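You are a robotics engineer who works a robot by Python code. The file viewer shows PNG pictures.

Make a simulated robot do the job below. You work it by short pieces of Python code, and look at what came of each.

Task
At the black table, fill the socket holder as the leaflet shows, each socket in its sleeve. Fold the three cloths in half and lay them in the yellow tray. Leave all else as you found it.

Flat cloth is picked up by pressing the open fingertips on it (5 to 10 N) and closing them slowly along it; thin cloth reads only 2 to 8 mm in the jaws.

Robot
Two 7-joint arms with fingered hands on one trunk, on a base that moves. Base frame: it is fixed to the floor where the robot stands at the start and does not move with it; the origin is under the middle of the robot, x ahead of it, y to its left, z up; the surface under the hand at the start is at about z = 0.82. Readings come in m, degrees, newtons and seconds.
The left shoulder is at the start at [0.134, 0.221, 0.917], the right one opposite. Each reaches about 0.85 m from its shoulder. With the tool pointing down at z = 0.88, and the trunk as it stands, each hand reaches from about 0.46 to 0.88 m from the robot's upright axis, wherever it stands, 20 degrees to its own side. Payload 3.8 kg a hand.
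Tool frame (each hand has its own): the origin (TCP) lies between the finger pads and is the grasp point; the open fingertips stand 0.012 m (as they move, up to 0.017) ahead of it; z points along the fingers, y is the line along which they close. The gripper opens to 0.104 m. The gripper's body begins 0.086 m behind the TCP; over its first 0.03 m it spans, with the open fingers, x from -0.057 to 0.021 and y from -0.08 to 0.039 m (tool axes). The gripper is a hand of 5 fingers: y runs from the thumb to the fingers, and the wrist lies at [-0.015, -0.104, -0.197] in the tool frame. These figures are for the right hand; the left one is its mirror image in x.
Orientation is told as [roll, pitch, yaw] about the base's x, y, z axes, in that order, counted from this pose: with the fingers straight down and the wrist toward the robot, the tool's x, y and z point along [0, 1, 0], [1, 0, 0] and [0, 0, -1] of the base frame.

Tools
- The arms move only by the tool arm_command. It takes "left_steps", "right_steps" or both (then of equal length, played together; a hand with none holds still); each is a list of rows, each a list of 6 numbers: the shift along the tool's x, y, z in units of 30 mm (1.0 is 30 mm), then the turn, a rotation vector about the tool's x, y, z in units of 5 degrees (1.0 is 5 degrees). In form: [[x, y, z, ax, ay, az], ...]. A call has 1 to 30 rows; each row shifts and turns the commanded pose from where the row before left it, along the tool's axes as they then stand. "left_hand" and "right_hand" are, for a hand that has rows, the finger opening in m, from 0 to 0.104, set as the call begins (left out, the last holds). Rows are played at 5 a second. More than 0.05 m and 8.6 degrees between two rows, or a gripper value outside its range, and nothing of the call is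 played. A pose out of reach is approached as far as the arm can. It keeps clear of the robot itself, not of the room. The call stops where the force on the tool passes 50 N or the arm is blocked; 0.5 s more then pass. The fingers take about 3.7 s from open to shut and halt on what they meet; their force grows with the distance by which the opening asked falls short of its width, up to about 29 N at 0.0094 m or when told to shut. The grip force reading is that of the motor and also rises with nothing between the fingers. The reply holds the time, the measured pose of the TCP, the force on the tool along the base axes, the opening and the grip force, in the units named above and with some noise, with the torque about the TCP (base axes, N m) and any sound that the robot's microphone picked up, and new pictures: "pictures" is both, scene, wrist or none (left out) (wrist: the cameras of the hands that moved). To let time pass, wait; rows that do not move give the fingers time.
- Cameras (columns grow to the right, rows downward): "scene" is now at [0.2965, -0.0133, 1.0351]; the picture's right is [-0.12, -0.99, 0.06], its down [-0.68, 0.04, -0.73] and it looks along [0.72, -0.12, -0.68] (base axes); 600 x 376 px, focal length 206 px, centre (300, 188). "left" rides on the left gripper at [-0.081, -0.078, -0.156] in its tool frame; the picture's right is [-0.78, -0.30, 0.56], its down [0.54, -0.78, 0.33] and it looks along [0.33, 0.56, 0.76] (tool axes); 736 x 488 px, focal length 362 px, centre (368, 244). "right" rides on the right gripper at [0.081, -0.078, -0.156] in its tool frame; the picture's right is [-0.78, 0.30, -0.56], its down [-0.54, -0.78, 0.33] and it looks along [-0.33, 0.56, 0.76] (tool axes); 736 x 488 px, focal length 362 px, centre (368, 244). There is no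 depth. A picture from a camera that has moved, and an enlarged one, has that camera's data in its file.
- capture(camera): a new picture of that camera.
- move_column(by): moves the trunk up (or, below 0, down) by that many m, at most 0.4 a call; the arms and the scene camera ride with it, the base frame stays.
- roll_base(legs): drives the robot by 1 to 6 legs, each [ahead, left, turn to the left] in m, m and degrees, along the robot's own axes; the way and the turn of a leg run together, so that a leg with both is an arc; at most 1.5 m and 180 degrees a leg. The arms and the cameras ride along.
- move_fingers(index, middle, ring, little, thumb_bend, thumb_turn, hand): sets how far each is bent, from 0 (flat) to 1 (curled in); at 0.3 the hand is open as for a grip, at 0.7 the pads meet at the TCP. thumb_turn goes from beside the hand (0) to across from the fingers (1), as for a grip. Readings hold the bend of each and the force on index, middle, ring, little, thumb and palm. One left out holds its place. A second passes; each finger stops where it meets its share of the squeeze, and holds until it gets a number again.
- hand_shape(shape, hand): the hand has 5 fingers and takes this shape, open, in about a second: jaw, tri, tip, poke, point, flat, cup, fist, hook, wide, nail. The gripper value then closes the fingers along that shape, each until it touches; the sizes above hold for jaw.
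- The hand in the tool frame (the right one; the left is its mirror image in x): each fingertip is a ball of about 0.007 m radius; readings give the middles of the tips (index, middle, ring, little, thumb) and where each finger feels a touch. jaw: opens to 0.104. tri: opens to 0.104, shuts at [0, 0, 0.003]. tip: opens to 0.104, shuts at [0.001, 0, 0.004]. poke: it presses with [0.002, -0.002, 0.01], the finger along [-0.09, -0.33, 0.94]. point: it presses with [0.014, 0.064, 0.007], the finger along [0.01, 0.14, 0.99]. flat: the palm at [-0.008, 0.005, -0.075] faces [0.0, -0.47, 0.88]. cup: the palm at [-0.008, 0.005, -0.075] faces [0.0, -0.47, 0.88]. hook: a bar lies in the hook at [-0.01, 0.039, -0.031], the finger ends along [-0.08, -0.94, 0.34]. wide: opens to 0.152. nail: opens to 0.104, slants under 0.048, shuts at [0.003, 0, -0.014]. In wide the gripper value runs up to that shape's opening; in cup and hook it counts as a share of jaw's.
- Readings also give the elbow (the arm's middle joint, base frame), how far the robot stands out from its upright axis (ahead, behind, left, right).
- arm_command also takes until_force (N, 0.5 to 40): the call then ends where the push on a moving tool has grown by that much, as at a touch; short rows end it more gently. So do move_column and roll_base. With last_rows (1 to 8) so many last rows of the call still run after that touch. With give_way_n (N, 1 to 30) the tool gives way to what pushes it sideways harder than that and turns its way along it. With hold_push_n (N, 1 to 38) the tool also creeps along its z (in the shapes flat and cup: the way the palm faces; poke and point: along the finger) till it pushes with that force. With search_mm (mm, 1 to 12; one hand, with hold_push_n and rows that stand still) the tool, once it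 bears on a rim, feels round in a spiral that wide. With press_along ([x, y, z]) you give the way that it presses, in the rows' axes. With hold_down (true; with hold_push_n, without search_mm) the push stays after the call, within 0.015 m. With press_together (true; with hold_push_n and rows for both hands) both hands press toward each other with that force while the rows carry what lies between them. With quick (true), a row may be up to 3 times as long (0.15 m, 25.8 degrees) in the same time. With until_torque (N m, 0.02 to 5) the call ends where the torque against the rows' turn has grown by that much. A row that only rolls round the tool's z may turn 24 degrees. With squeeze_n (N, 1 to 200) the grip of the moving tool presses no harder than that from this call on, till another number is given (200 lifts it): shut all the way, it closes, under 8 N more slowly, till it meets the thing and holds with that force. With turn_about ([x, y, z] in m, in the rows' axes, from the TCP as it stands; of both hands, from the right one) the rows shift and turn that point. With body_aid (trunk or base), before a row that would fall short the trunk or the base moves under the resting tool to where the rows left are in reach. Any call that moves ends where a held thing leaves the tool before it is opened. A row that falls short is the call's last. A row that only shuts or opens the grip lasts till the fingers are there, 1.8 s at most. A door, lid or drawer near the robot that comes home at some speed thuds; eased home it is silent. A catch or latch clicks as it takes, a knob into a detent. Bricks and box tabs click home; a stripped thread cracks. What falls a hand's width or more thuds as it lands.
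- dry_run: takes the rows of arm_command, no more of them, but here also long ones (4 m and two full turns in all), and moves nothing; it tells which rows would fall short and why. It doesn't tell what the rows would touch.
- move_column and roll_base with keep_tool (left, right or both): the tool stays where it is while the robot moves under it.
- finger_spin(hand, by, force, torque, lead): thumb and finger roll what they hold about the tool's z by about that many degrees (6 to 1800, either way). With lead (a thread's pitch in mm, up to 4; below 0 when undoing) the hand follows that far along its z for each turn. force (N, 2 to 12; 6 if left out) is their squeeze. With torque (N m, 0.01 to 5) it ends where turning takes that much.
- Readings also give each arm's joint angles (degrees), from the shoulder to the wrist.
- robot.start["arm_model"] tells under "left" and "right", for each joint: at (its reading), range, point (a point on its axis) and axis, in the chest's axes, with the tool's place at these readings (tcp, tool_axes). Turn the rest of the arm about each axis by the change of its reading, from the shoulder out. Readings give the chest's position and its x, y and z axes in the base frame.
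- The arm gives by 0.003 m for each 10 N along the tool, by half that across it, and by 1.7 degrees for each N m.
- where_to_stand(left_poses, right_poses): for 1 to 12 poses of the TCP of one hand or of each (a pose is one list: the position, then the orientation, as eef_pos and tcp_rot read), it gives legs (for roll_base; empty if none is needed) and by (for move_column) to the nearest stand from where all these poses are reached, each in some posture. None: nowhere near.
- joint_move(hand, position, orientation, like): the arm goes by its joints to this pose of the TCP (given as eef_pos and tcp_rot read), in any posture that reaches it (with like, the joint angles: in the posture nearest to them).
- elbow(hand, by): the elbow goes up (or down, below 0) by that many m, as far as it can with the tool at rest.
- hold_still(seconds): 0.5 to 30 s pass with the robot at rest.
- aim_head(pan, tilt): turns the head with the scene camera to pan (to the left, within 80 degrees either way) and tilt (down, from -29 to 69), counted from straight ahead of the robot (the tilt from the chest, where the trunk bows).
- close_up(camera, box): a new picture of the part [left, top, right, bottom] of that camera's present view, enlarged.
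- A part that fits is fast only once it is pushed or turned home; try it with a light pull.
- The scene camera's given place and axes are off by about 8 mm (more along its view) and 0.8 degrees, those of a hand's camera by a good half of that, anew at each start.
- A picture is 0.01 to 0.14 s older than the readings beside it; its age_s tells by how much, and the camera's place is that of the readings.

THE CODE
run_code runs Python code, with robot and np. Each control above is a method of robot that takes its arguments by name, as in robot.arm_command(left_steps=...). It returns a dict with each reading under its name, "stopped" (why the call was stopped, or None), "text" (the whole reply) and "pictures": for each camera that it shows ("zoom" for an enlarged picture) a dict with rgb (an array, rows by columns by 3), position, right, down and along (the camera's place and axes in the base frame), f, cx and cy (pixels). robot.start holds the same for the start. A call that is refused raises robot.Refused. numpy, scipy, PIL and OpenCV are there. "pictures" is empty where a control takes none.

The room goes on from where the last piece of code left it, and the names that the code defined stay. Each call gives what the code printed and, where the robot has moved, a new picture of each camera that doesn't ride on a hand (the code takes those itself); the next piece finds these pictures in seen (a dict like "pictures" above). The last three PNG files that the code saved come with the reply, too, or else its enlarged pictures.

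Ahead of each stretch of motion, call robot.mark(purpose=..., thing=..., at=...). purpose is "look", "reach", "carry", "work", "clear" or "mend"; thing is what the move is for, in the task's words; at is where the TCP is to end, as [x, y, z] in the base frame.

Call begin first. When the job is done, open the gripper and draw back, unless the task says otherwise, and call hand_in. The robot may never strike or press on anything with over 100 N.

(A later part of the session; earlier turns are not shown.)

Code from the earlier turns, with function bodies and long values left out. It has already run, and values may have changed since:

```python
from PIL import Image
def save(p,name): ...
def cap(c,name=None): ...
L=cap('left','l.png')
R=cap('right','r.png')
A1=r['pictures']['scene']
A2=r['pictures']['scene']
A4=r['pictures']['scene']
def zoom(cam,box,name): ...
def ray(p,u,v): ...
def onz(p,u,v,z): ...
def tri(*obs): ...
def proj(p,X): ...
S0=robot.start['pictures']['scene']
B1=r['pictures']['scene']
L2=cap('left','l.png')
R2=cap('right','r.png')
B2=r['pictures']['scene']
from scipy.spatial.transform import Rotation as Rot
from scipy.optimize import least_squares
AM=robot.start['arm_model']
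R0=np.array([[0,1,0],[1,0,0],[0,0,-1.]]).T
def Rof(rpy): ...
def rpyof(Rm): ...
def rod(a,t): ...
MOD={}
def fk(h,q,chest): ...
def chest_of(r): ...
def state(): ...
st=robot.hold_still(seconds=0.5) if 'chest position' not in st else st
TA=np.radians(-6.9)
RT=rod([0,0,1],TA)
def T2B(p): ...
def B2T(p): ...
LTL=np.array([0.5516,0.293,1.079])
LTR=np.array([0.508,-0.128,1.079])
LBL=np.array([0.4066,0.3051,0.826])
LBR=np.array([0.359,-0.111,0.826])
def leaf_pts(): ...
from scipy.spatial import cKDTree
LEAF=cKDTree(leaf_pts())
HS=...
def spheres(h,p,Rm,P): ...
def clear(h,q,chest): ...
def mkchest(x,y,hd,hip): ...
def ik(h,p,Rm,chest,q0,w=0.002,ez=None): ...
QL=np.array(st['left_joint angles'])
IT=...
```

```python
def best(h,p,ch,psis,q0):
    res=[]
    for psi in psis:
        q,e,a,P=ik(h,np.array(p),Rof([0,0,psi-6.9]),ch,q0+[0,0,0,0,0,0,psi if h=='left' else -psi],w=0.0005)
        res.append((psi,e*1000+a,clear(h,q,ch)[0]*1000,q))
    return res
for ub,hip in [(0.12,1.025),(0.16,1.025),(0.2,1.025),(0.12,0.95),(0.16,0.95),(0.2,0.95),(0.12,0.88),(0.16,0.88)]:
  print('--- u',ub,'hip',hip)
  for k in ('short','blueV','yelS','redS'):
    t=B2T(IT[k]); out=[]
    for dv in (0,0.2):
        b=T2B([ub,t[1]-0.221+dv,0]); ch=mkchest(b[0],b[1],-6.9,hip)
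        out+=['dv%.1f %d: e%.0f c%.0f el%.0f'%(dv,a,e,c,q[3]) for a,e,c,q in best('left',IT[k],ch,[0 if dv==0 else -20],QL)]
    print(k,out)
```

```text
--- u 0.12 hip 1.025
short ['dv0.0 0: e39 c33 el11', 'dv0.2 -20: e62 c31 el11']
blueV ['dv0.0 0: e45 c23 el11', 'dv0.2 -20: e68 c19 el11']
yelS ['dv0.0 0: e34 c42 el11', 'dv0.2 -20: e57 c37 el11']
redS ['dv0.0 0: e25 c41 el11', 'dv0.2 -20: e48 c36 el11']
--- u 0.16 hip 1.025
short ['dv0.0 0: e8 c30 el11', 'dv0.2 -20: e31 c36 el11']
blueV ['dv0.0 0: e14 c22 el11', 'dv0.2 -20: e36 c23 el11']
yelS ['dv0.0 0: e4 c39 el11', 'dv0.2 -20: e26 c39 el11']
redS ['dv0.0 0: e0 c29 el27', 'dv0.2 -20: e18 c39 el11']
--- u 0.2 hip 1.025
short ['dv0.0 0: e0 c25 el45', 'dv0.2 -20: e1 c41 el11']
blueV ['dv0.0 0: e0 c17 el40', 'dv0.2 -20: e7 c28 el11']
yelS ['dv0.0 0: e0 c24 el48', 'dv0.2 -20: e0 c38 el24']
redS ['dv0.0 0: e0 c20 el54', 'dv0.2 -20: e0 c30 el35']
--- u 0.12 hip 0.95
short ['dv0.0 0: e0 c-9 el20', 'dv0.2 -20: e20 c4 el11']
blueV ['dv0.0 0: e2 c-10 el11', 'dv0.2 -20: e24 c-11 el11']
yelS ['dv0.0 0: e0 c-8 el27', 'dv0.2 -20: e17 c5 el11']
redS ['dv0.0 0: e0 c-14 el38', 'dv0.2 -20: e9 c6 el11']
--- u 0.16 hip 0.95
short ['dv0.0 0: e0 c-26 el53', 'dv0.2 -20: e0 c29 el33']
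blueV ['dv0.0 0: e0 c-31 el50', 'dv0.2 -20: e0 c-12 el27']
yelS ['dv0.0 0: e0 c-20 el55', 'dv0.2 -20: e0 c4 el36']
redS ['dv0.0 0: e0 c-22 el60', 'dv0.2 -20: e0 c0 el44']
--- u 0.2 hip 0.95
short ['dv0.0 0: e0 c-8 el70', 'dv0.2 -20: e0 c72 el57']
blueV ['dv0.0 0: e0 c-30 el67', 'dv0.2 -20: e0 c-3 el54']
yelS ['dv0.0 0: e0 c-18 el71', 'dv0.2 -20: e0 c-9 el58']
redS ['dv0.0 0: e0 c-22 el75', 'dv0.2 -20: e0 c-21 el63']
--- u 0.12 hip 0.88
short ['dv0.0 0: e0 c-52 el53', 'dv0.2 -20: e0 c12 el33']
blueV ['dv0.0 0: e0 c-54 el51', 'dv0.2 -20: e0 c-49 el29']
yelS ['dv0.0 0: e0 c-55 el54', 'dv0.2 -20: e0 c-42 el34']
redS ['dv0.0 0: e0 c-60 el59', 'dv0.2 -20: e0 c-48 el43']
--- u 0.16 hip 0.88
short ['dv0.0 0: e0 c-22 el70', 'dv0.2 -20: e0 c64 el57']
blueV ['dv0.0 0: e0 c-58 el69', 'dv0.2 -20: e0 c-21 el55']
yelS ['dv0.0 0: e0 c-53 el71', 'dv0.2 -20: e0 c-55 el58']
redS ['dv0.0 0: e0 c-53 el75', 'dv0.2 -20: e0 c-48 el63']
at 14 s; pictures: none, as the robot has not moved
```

```python
from scipy.spatial.transform import Slerp
CAM={'left':(np.array([-0.081,-0.078,-0.156]),np.array([[-0.78,-0.30,0.56],[0.54,-0.78,0.33],[0.33,0.56,0.76]])),'right':(np.array([0.081,-0.078,-0.156]),np.array([[-0.78,0.30,-0.56],[-0.54,-0.78,0.33],[-0.33,0.56,0.76]]))}
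def camat(h,p,Rm):
    c,A=CAM[h]; return dict(position=p+Rm@c,right=Rm@A[0],down=Rm@A[1],along=Rm@A[2],f=361.9,cx=368,cy=244)
for psi in(-60,-80,-100,-120):
    c=camat('left',np.array([0.43,0.2,1.33]),Rof([0,0,psi])); print(psi,proj(c,[0.1,0,0.82]),proj(c,[0.1,0,0.5]),proj(c,[0.1,0,1.0]))
S=dict(st)
CMD={h:(np.array(st[h+'_eef_pos']),Rof(st[h+'_tcp_rot'])) for h in('left','right')}
def upd(r):
    for k,v in r.items():
        if k not in('pictures',): S[k]=v
    return r
def pose(h): return np.array(S[h+'_eef_pos']),Rof(S[h+'_tcp_rot'])
def resync(h=None):
    for hh in ([h] if h else('left','right')): CMD[hh]=pose(hh)
def rows_from(start,poses):
    p,Rm=start; rows=[]
    for pp,RR in poses:
        rows.append([float(x) for x in np.concatenate([Rm.T@(pp-p)/0.03,np.degrees(Rot.from_matrix(Rm.T@RR).as_rotvec())/5])]); p,Rm=pp,RR
    return rows
def path(start,wps,step=0.035,astep=7.0,smooth=0.03,ease=True,n=None):
    # wps: list of (pos,R); corners rounded, eased ends
    P=[start[0]]+[np.array(w[0],float) for w in wps]; Rs=[start[1]]+[w[1] for w in wps]
    cost=[max(np.linalg.norm(P[i+1]-P[i])/step,np.degrees(np.linalg.norm(Rot.from_matrix(Rs[i].T@Rs[i+1]).as_rotvec()))/astep,1e-3) for i in range(len(wps))]
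    s=np.concatenate([[0],np.cumsum(cost)]); T=s[-1]; sl=Slerp(s,Rot.from_matrix(np.array(Rs))); P=np.array(P)
    N=n or max(1,int(np.ceil(T+(1.2 if ease and T>1 else 0))))
    w=np.ones(N)
    if ease and N>=4: w[0]=0.5;w[-1]=0.35;w[-2]=0.85
    ts=np.cumsum(w)/w.sum()*T; out=[]
    for t in ts:
        hw=min(smooth/step,t,T-t); tt=np.clip(np.linspace(t-hw,t+hw,9),0,T)
        out.append((np.array([np.interp(tt,s,P[:,k]).mean() for k in range(3)]),sl(tt).mean().as_matrix()))
    return out
def brief(h='left'):
    print('t',S['t'],h,'pos',S[h+'_eef_pos'],'T',B2T(S[h+'_eef_pos']),'rot',S[h+'_tcp_rot'],'F',S[h+'_wrist_force'],'open',S[h+'_opening'],'grip',S[h+'_grip_force'],'q',S[h+'_joint angles'],'elb',S[h+'_elbow'],'stopped',S['stopped'])
def simulate(h,poses,chest=None,q0=None,verbose=True):
    chest=chest or chest_of(S); q=np.array(S[h+'_joint angles']) if q0 is None else q0; out=[]
    for p,Rm in poses:
        q,e,a,P=ik(h,p,Rm,chest,q); c,i=clear(h,q,chest); out.append((e,a,c,i,q,P[3]))
    if verbose:
        j=int(np.argmin([o[2] for o in out])); print('sim n',len(out),'maxerr %.1fmm %.1fdeg'%(max(o[0] for o in out)*1000,max(o[1] for o in out)),'min clear %.0f at row %d sphere %d'%(out[j][2]*1000,j,out[j][3]),'qend',np.round(out[-1][4]))
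    return out
def dry(h,poses):
    d=robot.dry_run(**{h+'_steps':rows_from(CMD[h],poses)}); print(d['text'].split('\n')[0]); return d
def play(h,poses,grip=None,**kw):
    a={h+'_steps':rows_from(CMD[h],poses)}
    if grip is not None: a[h+'_hand']=float(grip)
    r=upd(robot.arm_command(**a,**kw))
    if r['stopped'] or 'hold_push_n' in kw or 'give_way_n' in kw or np.linalg.norm(np.array(r[h+'_eef_pos'])-poses[-1][0])>0.004: resync(h)
    else: CMD[h]=poses[-1]
    return r
def RY(psi): return Rof([0,0,psi-6.9])
ps=path(CMD['left'],[([0.45,0.18,1.30],RY(-85))]); simulate('left',ps); dry('left',ps)
```

```text
-60 [834.3414 234.3949] [764.6743 292.5719] [920.4968 162.4488]
-80 [722.4668 176.153 ] [695.0645 246.3686] [752.5504  99.0669]
-100 [621.4921 155.504 ] [625.1893 224.4567] [617.7875  86.4149]
-120 [537.3975 161.0839] [562.3538 222.6776] [513.9655 103.2526]
sim n 15 maxerr 0.0mm 0.0deg min clear 233 at row 14 sphere 1 qend [  82.   45.  -45.   86.  110. -103.  -43.]
every row is in reach
at 14 s; pictures: scene
```

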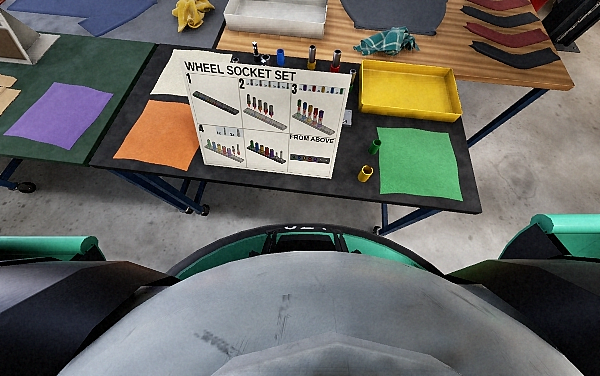

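```python
robot.mark(purpose="look",thing="gap between the robot and the black table",at=[0.45,0.18,1.30])
r=play('left',ps,pictures='wrist'); brief(); L3=r['pictures']['left']; save(L3,'l.png')
```

```text
t 17.2 left pos [0.4491, 0.1797, 1.2999] T [0.4243 0.2324 1.2999] rot [-0.4, 0.1, -92.0] F [0.1, 0.1, 0.0] open 0.1037 grip 0.0 q [81.5, 44.4, -44.4, 86.3, 109.9, -103.7, -42.4] elb [0.238, 0.4111, 1.2999] stopped None
at 17 s; pictures: scene, l.png
```

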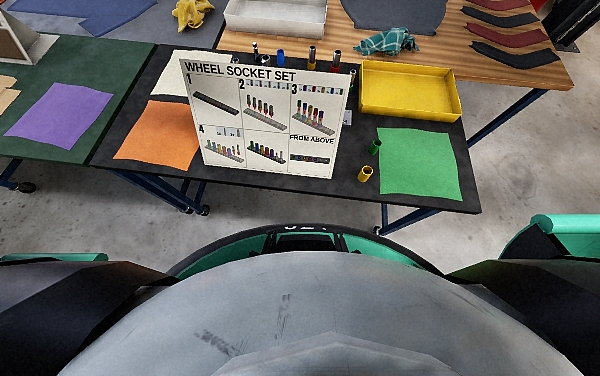

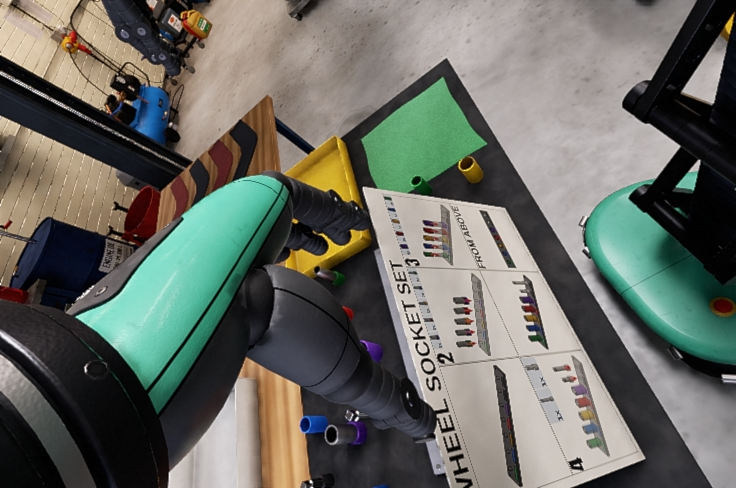

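```python
Z=zoom('left',[500,0,736,400],'z1.png')
import cv2
def overlay(p,lines,name,gain=1.0,scale=1):
    im=np.clip(np.asarray(p['rgb']).astype(float)*gain,0,255).astype(np.uint8).copy()
    if scale!=1: im=cv2.resize(im,None,fx=scale,fy=scale,interpolation=cv2.INTER_CUBIC)
    for pts,col in lines:
        q=np.array([proj(p,x) for x in pts])*scale+(scale-1)/2
        if len(q)==1: cv2.drawMarker(im,tuple(int(round(x)) for x in q[0]),col,cv2.MARKER_CROSS,10,1)
        else: cv2.polylines(im,[np.round(q*16).astype(np.int32)],False,col,1,cv2.LINE_AA,4)
    Image.fromarray(im).save(name)
def gam(p,g=0.55):
    q=dict(p); q['rgb']=(255*(np.asarray(p['rgb'])/255.)**g).astype(np.uint8); return q
ln=[([[0.1,y,z] for y in(-0.2,0.2)],(255,0,0)) for z in (0.3,0.5,0.7,0.82,1.0)]+[([[0.1,y,z] for z in(0.3,1.0)],(255,255,0)) for y in(-0.1,0,0.1)]
overlay(gam(Z),ln,'z1.png')
for z in(0.4,0.5,0.6,0.7,0.8,0.9): print(z,onz(L3,624,104,z),onz(L3,631,198,z))
```

```text
0.4 [-0.0936 -0.3894  0.4   ] [ 0.0698 -0.1419  0.4   ]
0.5 [-0.0495 -0.328   0.5   ] [ 0.0984 -0.1039  0.5   ]
0.6 [-0.0054 -0.2665  0.6   ] [ 0.1271 -0.0659  0.6   ]
0.7 [ 0.0387 -0.205   0.7   ] [ 0.1557 -0.0278  0.7   ]
0.8 [ 0.0829 -0.1435  0.8   ] [0.1844 0.0102 0.8   ]
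0.9 [ 0.127  -0.0821  0.9   ] [0.213  0.0482 0.9   ]
at 17 s; pictures: z1.png
```

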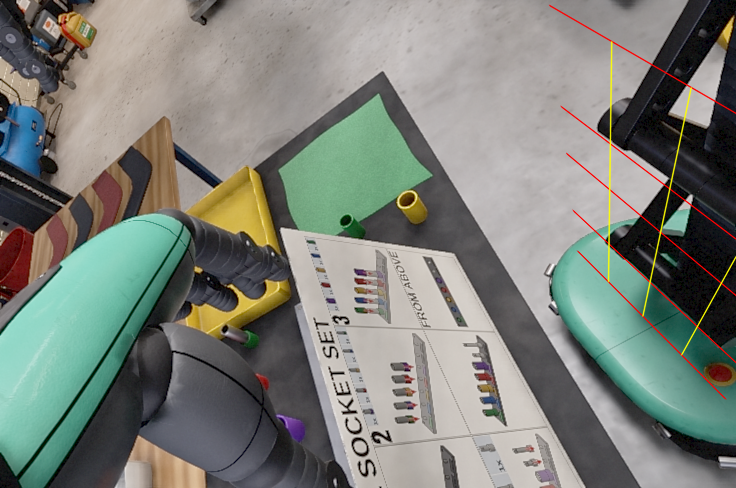

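```python
Z=zoom('left',[576,170,736,330],'z1.png'); save(gam(Z,0.4),'z1.png')
Z2=zoom('left',[576,0,736,200],'z2.png'); save(gam(Z2,0.4),'z2.png')
```

```text
at 17 s; pictures: z1.png, z2.png
```

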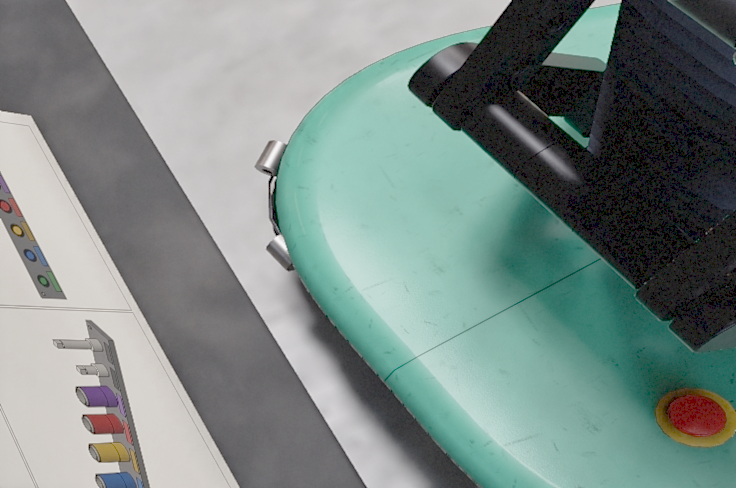

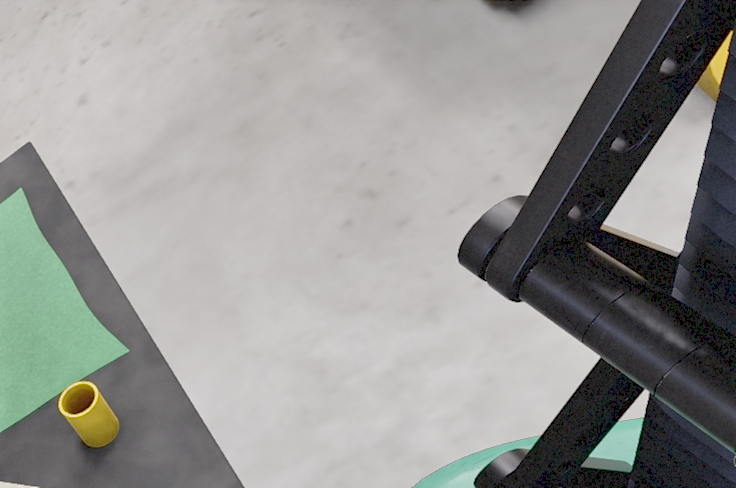

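```python
for z in np.arange(0.35,0.6,0.03): print('%.2f'%z,onz(Z,409,86,z),onz(Z,695,351,z))
for z in np.arange(0.7,0.95,0.03): print('%.2f'%z,onz(Z2,459,258,z),onz(Z2,584,341,z),onz(Z2,657,391,z))
```

```text
0.35 [ 0.0596 -0.1637  0.35  ] [0.0582 0.1258 0.35  ]
0.38 [ 0.068  -0.1522  0.38  ] [0.0667 0.1294 0.38  ]
0.41 [ 0.0765 -0.1407  0.41  ] [0.0752 0.133  0.41  ]
0.44 [ 0.085  -0.1292  0.44  ] [0.0838 0.1366 0.44  ]
0.47 [ 0.0935 -0.1178  0.47  ] [0.0923 0.1403 0.47  ]
0.50 [ 0.102  -0.1063  0.5   ] [0.1008 0.1439 0.5   ]
0.53 [ 0.1104 -0.0948  0.53  ] [0.1093 0.1475 0.53  ]
0.56 [ 0.1189 -0.0833  0.56  ] [0.1178 0.1512 0.56  ]
0.59 [ 0.1274 -0.0718  0.59  ] [0.1263 0.1548 0.59  ]
0.70 [ 0.0429 -0.2037  0.7   ] [ 0.0372 -0.0808  0.7   ] [ 0.0352 -0.0185  0.7   ]
0.73 [ 0.056  -0.1853  0.73  ] [ 0.0505 -0.0673  0.73  ] [ 0.0486 -0.0075  0.73  ]
0.76 [ 0.0691 -0.1669  0.76  ] [ 0.0638 -0.0538  0.76  ] [0.062  0.0035 0.76  ]
0.79 [ 0.0821 -0.1485  0.79  ] [ 0.0771 -0.0403  0.79  ] [0.0753 0.0146 0.79  ]
0.82 [ 0.0952 -0.1302  0.82  ] [ 0.0904 -0.0268  0.82  ] [0.0887 0.0256 0.82  ]
0.85 [ 0.1083 -0.1118  0.85  ] [ 0.1037 -0.0133  0.85  ] [0.1021 0.0367 0.85  ]
0.88 [ 0.1213 -0.0934  0.88  ] [0.117  0.0002 0.88  ] [0.1155 0.0477 0.88  ]
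0.91 [ 0.1344 -0.075   0.91  ] [0.1303 0.0137 0.91  ] [0.1288 0.0587 0.91  ]
0.94 [ 0.1475 -0.0566  0.94  ] [0.1436 0.0272 0.94  ] [0.1422 0.0698 0.94  ]
at 17 s; pictures: none, as the robot has not moved
```

```python
LTL=np.array([0.554,0.292,1.079]);LTR=np.array([0.505,-0.126,1.08]); LEAF=cKDTree(leaf_pts())
QL=np.array(S['left_joint angles'])
def seed(psi): return np.array([82,45,-45,70,100,-90,44+psi*0.9])
IT['grnV']=(0.469,-0.258,0.865);IT['yelV']=(0.364,-0.215,0.865)
PEGV=[0.273,0.214,0.155,0.095,0.036,-0.024,-0.083]
for ub,vb,hip in [(0.165,-0.1,0.99),(0.165,-0.1,0.96),(0.165,-0.05,0.97)]:
    b=T2B([ub,vb,0]); ch=mkchest(b[0],b[1],-6.9,hip); print('---',ub,vb,hip)
    for k in IT:
        out=[]
        for psi in ((20,0,-20,-45,-70) if k[-1]!='V' or k[:3] not in('grn','yel') else (-45,-70,-90,-120)):
            q,e,a,P=ik('left',np.array(IT[k]),RY(psi),ch,seed(psi),w=0.0005,ez=1.3)
            out.append('%d:e%.0f c%.0f/%d el%.0f'%(psi,e*1000+a,clear('left',q,ch)[0]*1000,clear('left',q,ch)[1],q[3]))
        print(k,out)
    out=[]
    for v in PEGV:
        q,e,a,P=ik('left',T2B([0.618,v,0.912]),RY(-120),ch,seed(-120),w=0.0005,ez=1.3)
        out.append('e%.0f c%.0f/%d el%.0f q6 %.0f'%(e*1000+a,clear('left',q,ch)[0]*1000,clear('left',q,ch)[1],q[3],q[5]))
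    print(out)
```

```text
--- 0.165 -0.1 0.99
blueS ['20:e0 c24/16 el78', '0:e0 c19/16 el73', '-20:e0 c11/16 el64', '-45:e0 c33/17 el43', '-70:e12 c30/19 el11']
short ['20:e0 c16/19 el23', '0:e3 c17/19 el11', '-20:e17 c16/19 el11', '-45:e41 c19/19 el11', '-70:e66 c25/19 el11']
purpS ['20:e0 c12/17 el76', '0:e0 c20/17 el74', '-20:e0 c17/17 el67', '-45:e0 c16/19 el51', '-70:e4 c26/19 el11']
long ['20:e0 c41/15 el100', '0:e0 c41/15 el98', '-20:e0 c37/15 el93', '-45:e0 c32/16 el82', '-70:e0 c59/11 el66']
blueV ['20:e0 c17/19 el33', '0:e0 c1/19 el31', '-20:e5 c11/19 el11', '-45:e27 c12/19 el11', '-70:e53 c18/19 el11']
yelS ['20:e0 c22/19 el37', '0:e0 c18/19 el41', '-20:e0 c11/19 el35', '-45:e10 c30/19 el11', '-70:e35 c33/19 el11']
redS ['20:e0 c32/19 el25', '0:e0 c26/19 el37', '-20:e0 c35/19 el34', '-45:e7 c29/19 el11', '-70:e30 c31/19 el11']
grnS ['20:e0 c47/19 el62', '0:e0 c18/19 el68', '-20:e0 c30/19 el69', '-45:e0 c35/19 el63', '-70:e0 c23/19 el46']
purpV ['20:e0 c2/16 el94', '0:e0 c-9/16 el95', '-20:e0 c-11/16 el92', '-45:e0 c-4/16 el83', '-70:e0 c-4/17 el69']
redV ['20:e0 c39/17 el72', '0:e0 c34/17 el75', '-20:e0 c31/17 el74', '-45:e0 c-9/19 el66', '-70:e0 c21/19 el48']
grnV ['-45:e0 c24/14 el111', '-70:e0 c-13/10 el107', '-90:e0 c-36/14 el100', '-120:e0 c-21/15 el87']
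yelV ['-45:e0 c46/6 el128', '-70:e0 c42/6 el126', '-90:e0 c30/9 el122', '-120:e0 c-3/10 el112']
['e0 c44/17 el58 q6 -88', 'e0 c41/11 el67 q6 -81', 'e0 c39/11 el73 q6 -78', 'e0 c39/11 el77 q6 -75', 'e0 c39/11 el78 q6 -71', 'e0 c35/19 el76 q6 -69', 'e0 c38/11 el73 q6 -59']
--- 0.165 -0.1 0.96
blueS ['20:e0 c3/16 el84', '0:e0 c-0/16 el80', '-20:e0 c5/16 el71', '-45:e0 c27/17 el53', '-70:e1 c15/19 el11']
short ['20:e0 c13/19 el42', '0:e0 c11/19 el36', '-20:e4 c7/19 el11', '-45:e28 c8/19 el11', '-70:e54 c13/19 el11']
purpS ['20:e0 c16/17 el83', '0:e0 c-5/17 el81', '-20:e0 c2/17 el75', '-45:e0 c8/19 el60', '-70:e0 c23/19 el33']
long ['20:e0 c30/15 el105', '0:e0 c25/15 el103', '-20:e0 c30/15 el98', '-45:e0 c40/16 el87', '-70:e0 c40/17 el73']
blueV ['20:e0 c-9/19 el48', '0:e0 c-7/19 el47', '-20:e0 c2/19 el35', '-45:e14 c6/19 el11', '-70:e40 c9/19 el11']
yelS ['20:e0 c12/19 el50', '0:e0 c42/19 el53', '-20:e0 c21/19 el48', '-45:e0 c21/20 el23', '-70:e23 c23/20 el11']
redS ['20:e0 c34/19 el42', '0:e0 c25/19 el50', '-20:e0 c30/19 el48', '-45:e0 c36/20 el31', '-70:e18 c22/20 el11']
grnS ['20:e0 c44/19 el69', '0:e0 c19/19 el75', '-20:e0 c49/19 el76', '-45:e0 c26/19 el71', '-70:e0 c51/19 el56']
purpV ['20:e0 c-8/16 el100', '0:e0 c-16/16 el101', '-20:e0 c-13/16 el98', '-45:e0 c19/16 el90', '-70:e0 c-5/17 el77']
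redV ['20:e0 c40/19 el79', '0:e0 c-8/19 el83', '-20:e0 c-14/19 el82', '-45:e0 c-8/19 el74', '-70:e0 c-20/19 el59']
grnV ['-45:e0 c7/19 el116', '-70:e0 c-13/10 el113', '-90:e0 c-35/14 el106', '-120:e0 c-19/15 el93']
yelV ['-45:e0 c18/21 el133', '-70:e0 c28/21 el132', '-90:e0 c30/9 el127', '-120:e0 c-3/10 el117']
['e0 c45/11 el66 q6 -85', 'e0 c38/17 el74 q6 -83', 'e0 c31/17 el80 q6 -81', 'e0 c31/17 el83 q6 -77', 'e0 c39/11 el84 q6 -67', 'e0 c33/19 el83 q6 -67', 'e0 c26/19 el79 q6 -66']
--- 0.165 -0.05 0.97
blueS ['20:e0 c23/16 el87', '0:e0 c22/16 el84', '-20:e0 c13/16 el76', '-45:e0 c39/17 el61', '-70:e0 c21/19 el36']
short ['20:e0 c27/19 el44', '0:e0 c24/19 el41', '-20:e0 c14/19 el21', '-45:e22 c13/19 el11', '-70:e48 c18/19 el11']
purpS ['20:e0 c28/17 el82', '0:e0 c12/17 el82', '-20:e0 c33/17 el76', '-45:e0 c6/19 el63', '-70:e0 c26/19 el40']
long ['20:e0 c29/15 el104', '0:e0 c26/15 el104', '-20:e0 c43/15 el100', '-45:e0 c29/16 el90', '-70:e0 c59/11 el76']
blueV ['20:e0 c-1/19 el44', '0:e0 c-9/19 el45', '-20:e0 c-1/19 el35', '-45:e12 c9/19 el11', '-70:e38 c13/19 el11']
yelS ['20:e0 c31/19 el40', '0:e0 c22/19 el46', '-20:e0 c25/19 el42', '-45:e2 c26/20 el11', '-70:e27 c28/20 el11']
redS ['20:e0 c17/19 el10', '0:e0 c19/19 el35', '-20:e0 c34/19 el35', '-45:e4 c23/19 el11', '-70:e27 c25/19 el11']
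grnS ['20:e0 c31/19 el56', '0:e0 c49/19 el65', '-20:e0 c26/19 el67', '-45:e0 c48/19 el62', '-70:e0 c45/19 el46']
purpV ['20:e0 c16/15 el96', '0:e0 c-17/16 el98', '-20:e0 c6/16 el96', '-45:e0 c-5/17 el89', '-70:e0 c6/19 el76']
redV ['20:e0 c-9/19 el71', '0:e0 c34/19 el76', '-20:e0 c19/19 el76', '-45:e0 c26/19 el69', '-70:e0 c-10/19 el53']
grnV ['-45:e0 c7/19 el107', '-70:e0 c-13/10 el104', '-90:e0 c-39/14 el97', '-120:e0 c-28/16 el83']
yelV ['-45:e0 c25/21 el124', '-70:e0 c15/21 el123', '-90:e0 c30/9 el119', '-120:e0 c-3/10 el109']
['e0 c45/11 el71 q6 -81', 'e0 c38/17 el77 q6 -80', 'e0 c39/11 el81 q6 -73', 'e0 c39/11 el82 q6 -71', 'e0 c32/19 el81 q6 -69', 'e0 c25/19 el78 q6 -67', 'e0 c26/19 el72 q6 -65']
at 17 s; pictures: none, as the robot has not moved
```

```python
print('corner',tri((L3,445,59),(B1,501,306),(B2,481,210),(A1,464,275)))
print('green c',tri((L3,445,77),(B1,476,291),(A1,439,269)),tri((L3,487,146),(B1,387,283),(A1,357,326),(S0,543,341)))
print('edge',[B2T(onz(L3,u,v,0.825)) for u,v in[(445,59),(713,488)]],[B2T(onz(L2,u,v,0.825)) for u,v in[(353,476),(736,399)]])
robot.mark(purpose="reach",thing="purple socket",at=[0.80,0.12,0.90])
r=upd(robot.move_column(by=-0.03)); print(S['chest position'],S['chest axes'],S['trunk travel left (down, up)'])
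```

```text
corner (array([ 0.2512, -0.5319,  0.8296]), [0.0088, 0.0027, 0.0029, 0.0069])
green c (array([ 0.2831, -0.4703,  0.8419]), [0.0125, 0.0085, 0.0068]) (array([ 0.3071, -0.243 ,  0.8303]), [0.0142, 0.0059, 0.0114, 0.0053])
edge [array([ 0.308 , -0.4923,  0.825 ]), array([0.3062, 0.4048, 0.825 ])] [array([0.3189, 0.7204, 0.825 ]), array([0.3135, 0.0988, 0.825 ])]
[-0.0225, -0.0, 1.2853] [[0.9996, 0.0, -0.0275], [0.0, 1.0, 0.0], [0.0275, 0.0, 0.9996]] [-0.355, 0.101]
at 18 s; pictures: scene
```

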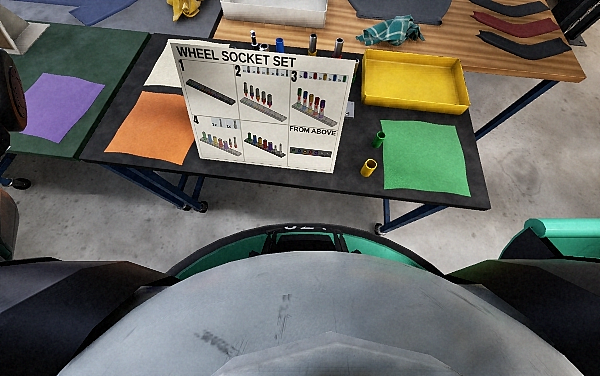

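```python
r=upd(robot.roll_base(legs=[[0.150,-0.095,-7.0]])); print(r['text'][:1500]); resync(); C1=r['pictures']['scene']
L4=cap('left','l.png'); R4=cap('right','r.png')
```

```text
t: 22.1
left_eef_pos: [0.5944, 0.0352, 1.2698]
left_tcp_rot: [-0.5, 0.2, -98.1]
left_wrist_force: [0.1, -0.1, 0.0]
left_wrist_torque: [0.0, 0.01, 0.0]
left_opening: 0.1037
left_grip_force: 0.1
left_shape: jaw
left_bend: [0.3, 0.3, 0.3, 0.3, 0.3, 0.97]
left_finger forces: [0.0, 0.1, 0.0, 0.1, 0.0, 0.1]
left_fingertips: [[-0.0061, 0.0586, 0.0034], [0.0113, 0.0591, 0.0037], [0.0284, 0.0603, -0.0002], [0.0434, 0.0567, -0.0193], [0.0002, -0.058, 0.002]]
left_joint angles: [73.3, 35.5, -27.5, 87.1, 99.0, -113.7, -39.0]
left_elbow: [0.427, 0.255, 1.232]
right_eef_pos: [0.5859, -0.2884, 1.3346]
right_tcp_rot: [-0.3, -0.1, -6.2]
right_wrist_force: [0.1, -0.1, -0.2]
right_wrist_torque: [0.01, 0.0, 0.0]
right_opening: 0.1037
right_grip_force: 0.0
right_shape: jaw
right_bend: [0.3, 0.3, 0.3, 0.3, 0.3, 0.97]
right_finger forces: [0.0, 0.1, 0.1, 0.0, 0.1, 0.0]
right_fingertips: [[0.006, 0.0584, 0.003], [-0.0106, 0.0591, 0.0044], [-0.0281, 0.0594, -0.0005], [-0.0432, 0.0569, -0.0195], [-0.0002, -0.0591, 0.0019]]
right_joint angles: [106.2, 42.9, -64.8, 102.2, -104.5, 102.5, -126.1]
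right_elbow: [0.322, -0.518, 1.3548]
the trunk leant on something, up to 21 N
trunk travel left (down, up): [-0.356, 0.101]
robot x, y, heading: [0.1284, -0.0919, -6.3]
stands out: [0.55, 0.37, 0.46, 0.48]
chest position: [0.1064, -0.0926, 1.2854]
chest axes: [[0.9937, -0.1085, -0.0291], [0.1086, 0.9941, 0.0007], [0.0288, -0.0039, 0.9996]]
head pan, tilt: [0.1, 66.0]
stops so far: 1
stopped in leg 1: the robot wa
at 22 s; pictures: scene, l.png, r.png
```

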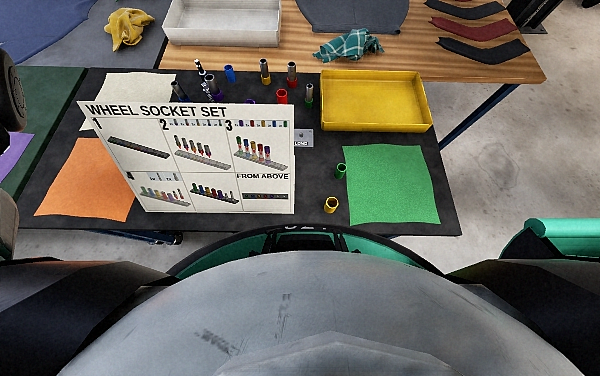

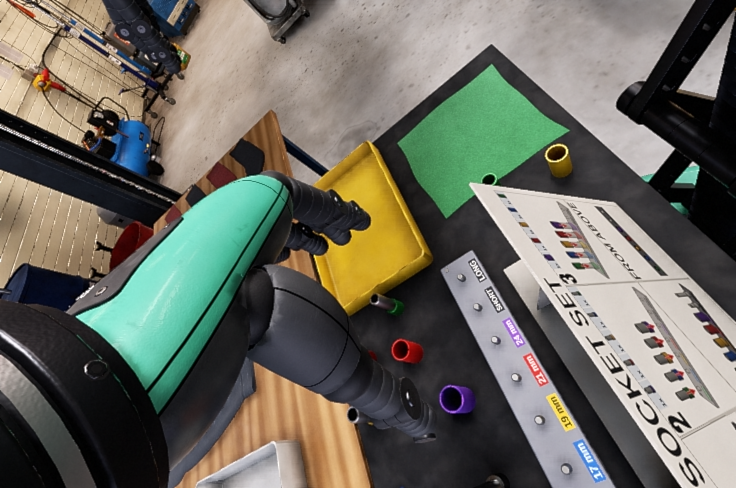

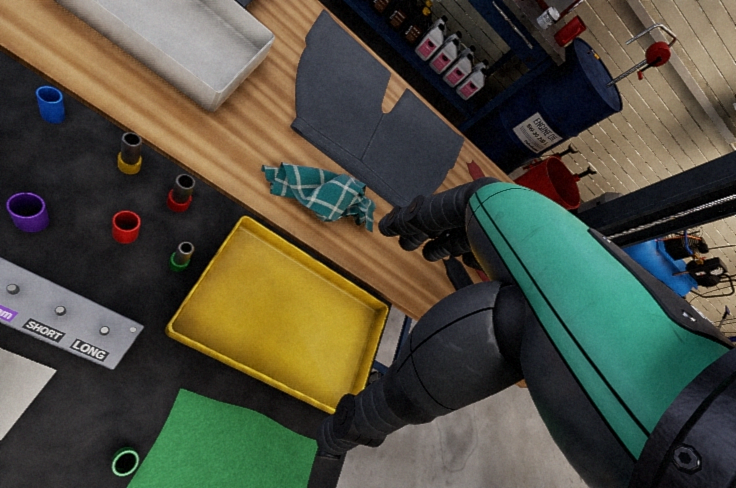

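```python
print(r['text'][1450:]); print('base T',B2T([0.1284,-0.0919,0]))
Z2=zoom('left',[536,0,736,260],'z2.png'); 
ln=[([T2B([0.313,v,0.825]) for v in(-0.49,0.3)],(255,0,0))]
overlay(gam(Z2,0.4),ln,'z2.png')
ln=[([np.array(v)],(255,255,0)) for v in [(0.8653,-0.0529,0.9096),(0.8426,-0.147,0.9092),(0.7443,-0.198,0.9039),(0.7151,0.0027,0.8812),(0.755,-0.1058,0.8769),(0.8825,0.0726,0.8833),LTR,LTL]]
overlay(R4,ln,'z1.png');overlay(L4,ln,'z3.png')
```

```text
.0]
stops so far: 1
stopped in leg 1: the robot was blocked (trunk on something outside, right, 0.79 m up); the commanded pose is now the measured one
base T [ 0.1385 -0.0758  0.    ]
at 22 s; pictures: z2.png, z1.png, z3.png
```

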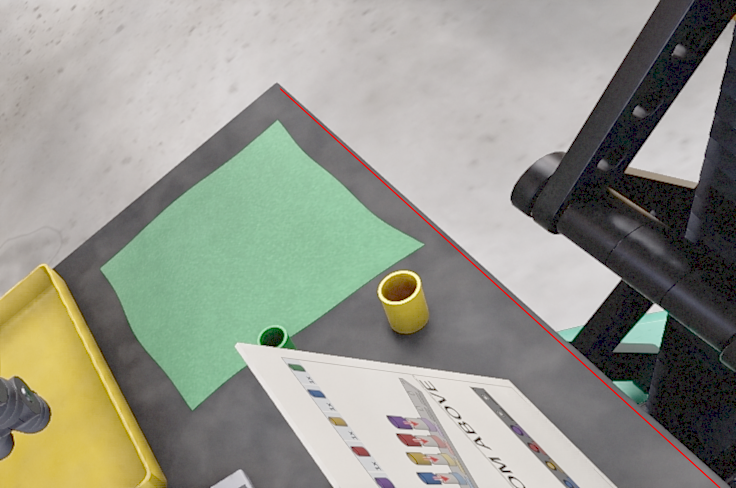

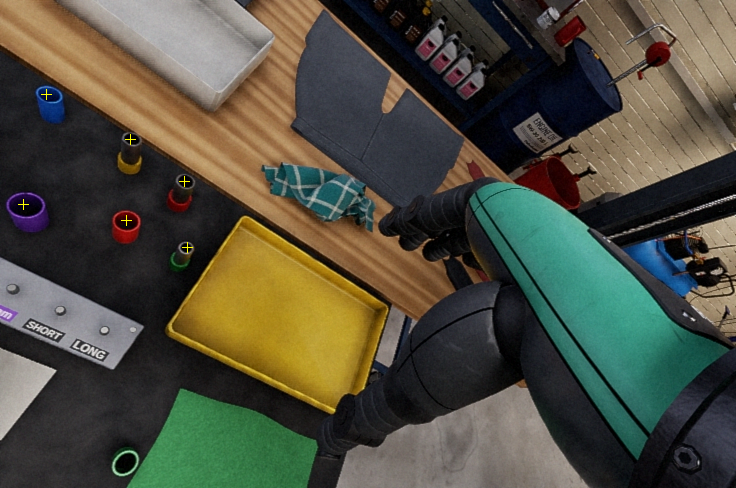

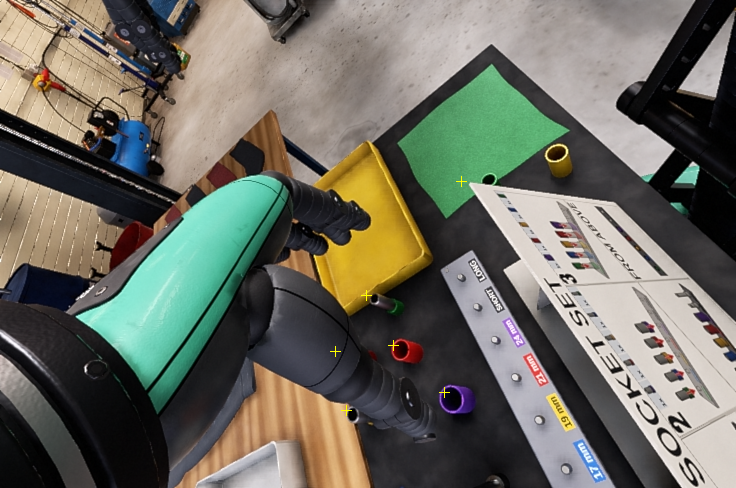

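```python
def spheres(h,p,Rm,P):
    s=1 if h=='right' else -1
    C=[p+Rm@(np.array(c)*[s,1,1]) for c,r in HS]; Rr=[r for c,r in HS]
    for w in np.linspace(0,1,13): C.append(P[5]+(P[3]-P[5])*w); Rr.append(0.038 if w<0.8 else 0.06)
    for w in np.linspace(0,1,6)[1:]: C.append(P[3]+(P[1]-P[3])*w); Rr.append(0.055)
    return np.array(C),np.array(Rr)
def mkchest(x,y,hd,hip):
    th=np.radians(np.interp(hip,[0.675,0.995,1.025,1.1],[26.3,1.6,0.9,0]))
    Rz=rod([0,0,1],np.radians(hd)); Ry=rod([0,1,0],th)
    return np.array([x,y,0])+Rz@(np.array([-0.032,0,hip])+Ry@[0,0,0.289]),Rz@Ry
def ik_sw(h,p,Rm,chest,sw,q0):
    # sw: elbow swivel, 0 = level outward, 90 = straight up
    sg=1 if h=='left' else -1
    Sh=chest[0]+chest[1]@MOD[h]['pt'][1]; W=p+Rm@np.array([0.015*sg,-0.104,-0.197]); d=W-Sh; D=np.linalg.norm(d); a=d/D
    l1,l2=0.2935,0.3293; Dc=min(D,l1+l2-1e-4); x=(l1*l1-l2*l2+Dc*Dc)/(2*Dc); rr=np.sqrt(max(l1*l1-x*x,0))
    o=np.cross([0,0,1],a)*sg; o/=np.linalg.norm(o); up=np.cross(a,o)*sg
    E=Sh+a*x+rr*(o*np.cos(np.radians(sw))+up*np.sin(np.radians(sw))); m=MOD[h]
    def f(q):
        pp,RR,P=fk(h,q,chest); return np.concatenate([(pp-p)*100,Rot.from_matrix(RR@Rm.T).as_rotvec()*20,(P[3]-E)*10])
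    lo=m['rng'][:,0]+2;hi=m['rng'][:,1]-2
    s=least_squares(f,np.clip(q0,lo+.1,hi-.1),bounds=(lo,hi),max_nfev=60,x_scale=30)
    pp,RR,P=fk(h,s.x,chest); return s.x,np.linalg.norm(pp-p),P
for ub,vb,rel,hip in [(0.055,0.0,-50,0.995),(0.065,0.02,-62,0.995),(0.065,0.02,-62,1.04)]:
    b=T2B([ub,vb,0]); ch=mkchest(b[0],b[1],-6.9+rel,hip); print('---',ub,vb,rel,hip,'shoulder',B2T(ch[0]+ch[1]@MOD['left']['pt'][1]))
    T=[(k,IT[k],{'short':-10,'blueV':-10,'yelS':-20,'redS':-20,'grnV':-40,'yelV':-50}.get(k,-55)) for k in IT]+[('peg%d'%i,T2B([0.618,PEGV[i],0.912]),-120) for i in(0,2,4,6)]
    for k,p,psi in T:
        out=[]
        for sw in(15,45):
            q,e,P=ik_sw('left',np.array(p),RY(psi),ch,sw,np.array([80,70,-45,70,100,-80,44+psi*0.6]))
            out.append('e%.0f c%.0f/%d q%s'%(e*1000,clear('left',q,ch)[0]*1000,clear('left',q,ch)[1],np.round(q).astype(int)))
        print(k,out)
```

```text
--- 0.055 0.0 -50 0.995 shoulder [0.2344 0.1301 1.2829]
blueS ['e0 c61/19 q[ 116  111 -135   55  135  -53  -79]', 'e0 c81/19 q[  90  104 -129   55  162  -48  -90]']
short ['e0 c51/23 q[ -9  78 -11  45 104 -30 -11]', 'e0 c83/23 q[  67   85 -113   45  145  -21  -26]']
purpS ['e0 c73/20 q[ 120  102 -145   62  136  -42  -68]', 'e0 c96/19 q[  66   96 -107   62  162  -38  -81]']
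long ['e0 c51/11 q[  96  117 -118   89  120  -38  -52]', 'e0 c51/11 q[ 48 111 -92  89 162 -26 -78]']
blueV ['e0 c48/23 q[ 16  78 -38  54  83 -28  17]', 'e0 c90/23 q[  89   78 -136   54  115  -15   12]']
yelS ['e0 c70/23 q[ 57  75 -78  59  80 -31  22]', 'e0 c114/23 q[ 101   69 -145   59  107  -18   21]']
redS ['e0 c72/23 q[ 70  65 -93  57  71 -34  38]', 'e0 c116/23 q[  98   58 -143   57   94  -20   42]']
grnS ['e0 c74/23 q[ 70  69 -94  72  93 -28  -4]', 'e0 c109/11 q[ 103   61 -145   72  127  -14  -17]']
purpV ['e0 c40/18 q[ 117  104 -145   90  104  -25  -30]', 'e0 c49/11 q[  2  99 -49  90 162 -11 -70]']
redV ['e0 c57/23 q[ 39  78 -65  75 101 -26 -21]', 'e0 c96/19 q[ 102   73 -145   74  142  -14  -42]']
grnV ['e0 c32/16 q[  83   56 -120  115   24  -58  100]', 'e0 c35/10 q[ 103   44 -145  115   26  -51  118]']
yelV ['e0 c45/6 q[  87   51 -132  129   13  -66  110]', 'e1 c47/6 q[  99   40 -145  129   16  -63  123]']
peg0 ['e0 c45/11 q[ 105  115 -126   74  126  -82 -120]', 'e0 c45/11 q[  56  107 -102   74  154  -71 -133]']
peg2 ['e0 c39/11 q[ 105  108 -127   86  127  -70 -106]', 'e0 c39/11 q[  22  104  -68   86  158  -58 -123]']
peg4 ['e0 c39/11 q[ 120   94 -145   90  130  -59  -94]', 'e0 c39/11 q[ -28  107  -16   90  162  -48 -113]']
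peg6 ['e0 c38/11 q[ 73  77 -97  85 129 -53 -83]', 'e0 c39/11 q[ 110   70 -145   85  150  -46  -94]']
--- 0.065 0.02 -62 0.995 shoulder [0.2676 0.11   1.2829]
blueS ['e0 c64/19 q[ 104  130 -122   62  134  -53  -80]', 'e0 c88/19 q[  86  122 -127   62  162  -47  -92]']
short ['e0 c57/23 q[ 116  116 -135   57   97  -28   -6]', 'e0 c102/23 q[  84  105 -131   57  140  -16  -23]']
purpS ['e0 c70/20 q[ 105  122 -125   71  128  -43  -66]', 'e0 c104/19 q[  79  114 -121   71  162  -35  -83]']
long ['e0 c51/11 q[  93  136 -116   95  118  -38  -54]', 'e0 c51/11 q[  64  127 -111   95  162  -26  -81]']
blueV ['e0 c55/23 q[ 123  110 -144   66   74  -28   25]', 'e0 c109/23 q[  68   98 -115   66   97  -12   28]']
yelS ['e0 c97/23 q[ 117   96 -145   72   75  -27   34]', 'e0 c138/23 q[-19  98 -28  72  89 -15  39]']
redS ['e0 c86/23 q[ 25  82 -48  72  61 -35  48]', 'e0 c123/23 q[ 108   80 -145   71   70  -26   56]']
grnS ['e0 c85/23 q[  5  84 -30  84  82 -27   7]', 'e1 c109/11 q[ 112   84 -145   83   91  -19    7]']
purpV ['e0 c40/18 q[ 103  123 -131   97   97  -25  -28]', 'e0 c49/11 q[  59  111 -109   97  162   -8  -73]']
redV ['e0 c81/23 q[ 113  100 -145   85   99  -20  -15]', 'e0 c101/11 q[ -8  98 -40  85 153  -8 -52]']
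grnV ['e0 c25/17 q[  81   68 -121  121   20  -62  106]', 'e1 c32/16 q[ 102   59 -145  121   22  -58  118]']
yelV ['e0 c45/6 q[  87   58 -135  134   11  -72  117]', 'e2 c47/6 q[  96   51 -145  134   13  -71  125]']
peg0 ['e0 c45/11 q[  99  134 -119   80  124  -82 -121]', 'e0 c45/11 q[  70  124 -119   80  151  -70 -134]']
peg2 ['e0 c39/11 q[  97  127 -120   94  125  -69 -106]', 'e0 c39/11 q[  57  118 -106   94  155  -56 -123]']
peg4 ['e0 c39/11 q[  98  114 -123   98  125  -58  -92]', 'e0 c39/11 q[  30  109  -77   98  160  -45 -114]']
peg6 ['e0 c38/11 q[ 119   96 -144   95  126  -50  -80]', 'e0 c38/11 q[ -23  106  -19   95  162  -38 -102]']
--- 0.065 0.02 -62 1.04 shoulder [0.2655 0.1139 1.3286]
blueS ['e0 c73/19 q[ 113  127 -132   55  135  -51  -85]', 'e0 c93/18 q[  99  120 -140   55  162  -46  -96]']
short ['e11 c130/19 q[  86   98 -145   55  162   -9  -35]', 'e10 c131/19 q[  86   98 -145   55  162   -9  -35]']
purpS ['e0 c82/20 q[ 116  121 -138   64  130  -41  -71]', 'e0 c110/19 q[  96  111 -139   64  162  -34  -86]']
long ['e0 c51/11 q[  99  134 -125   90  118  -35  -57]', 'e0 c51/11 q[  73  123 -121   90  162  -23  -85]']
blueV ['e0 c71/23 q[-38  69  15  57  76 -23  21]', 'e0 c116/23 q[-42  84  -8  57 102 -10  22]']
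yelS ['e0 c95/23 q[-18  77  -7  64  70 -27  30]', 'e0 c145/23 q[  96   84 -145   64   87  -13   39]']
redS ['e0 c100/23 q[ 30  76 -56  64  59 -31  48]', 'e0 c149/23 q[  94   73 -143   64   71  -17   63]']
grnS ['e0 c100/23 q[ 19  78 -48  77  82 -23   4]', 'e0 c109/11 q[  99   76 -145   77  108   -8   -1]']
purpV ['e0 c48/18 q[ 113  121 -143   91   99  -22  -32]', 'e0 c49/11 q[  79  106 -130   91  162   -8  -77]']
redV ['e0 c79/23 q[-31  74   1  77  96 -21 -19]', 'e0 c101/11 q[  95   86 -145   77  157   -7  -59]']
grnV ['e0 c29/16 q[  69   64 -115  114   15  -60  108]', 'e0 c35/10 q[  94   53 -145  114   18  -56  125]']
yelV ['e0 c45/6 q[  76   55 -131  126    6  -69  119]', 'e1 c46/6 q[  88   46 -145  126    9  -68  130]']
peg0 ['e0 c45/11 q[ 105  132 -128   74  122  -79 -123]', 'e0 c45/11 q[  80  119 -130   74  151  -67 -136]']
peg2 ['e0 c39/11 q[ 105  125 -131   88  123  -67 -109]', 'e0 c39/11 q[  66  112 -117   88  154  -54 -126]']
peg4 ['e0 c39/11 q[ 111  112 -139   93  124  -56  -95]', 'e0 c39/11 q[  30  102  -81   93  160  -43 -116]']
peg6 ['e0 c38/11 q[-17  82 -12  89 125 -48 -84]', 'e1 c39/11 q[ 106   86 -145   88  144  -41  -94]']
at 22 s; pictures: none, as the robot has not moved
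```

```python
robot.mark(purpose="mend",thing="stand at the black table",at=[0.42,-0.26,1.27])
r=upd(robot.roll_base(legs=[[-0.083,0.07,0],[0,0,-45.5]])); resync(); print(r['stopped'],S['robot x, y, heading'],B2T(S['robot x, y, heading'][:2]+[0]),[k for k in r if 'lean' in k], r['text'][-400:]); brief()
r=upd(robot.aim_head(pan=45,tilt=50)); C2=r['pictures']['scene']
L5=cap('left','l.png')
```

```text
None [0.0526, -0.0173, -51.7] [ 0.0543 -0.0109  0.    ] [] les: [106.1, 42.9, -64.8, 102.3, -104.5, 102.4, -126.1]
right_elbow: [-0.111, -0.4522, 1.355]
trunk travel left (down, up): [-0.356, 0.101]
robot x, y, heading: [0.0526, -0.0173, -51.7]
stands out: [0.55, 0.36, 0.46, 0.48]
chest position: [0.0396, 0.0007, 1.2852]
chest axes: [[0.6217, -0.7827, -0.0284], [0.7831, 0.622, 0.0006], [0.0172, -0.0226, 0.9996]]
head pan, tilt: [0.1, 66.0]
stops so far: 1
t 25.4 left pos [0.4734, -0.2561, 1.2702] T [ 0.5007 -0.1974  1.2702] rot [-0.4, 0.2, -143.4] F [0.1, 0.1, 0.4] open 0.1037 grip 0.0 q [73.4, 35.5, -27.6, 87.1, 99.0, -113.7, -39.0] elb [0.512, 0.0171, 1.232] stopped None
at 27 s; pictures: scene, l.png
```

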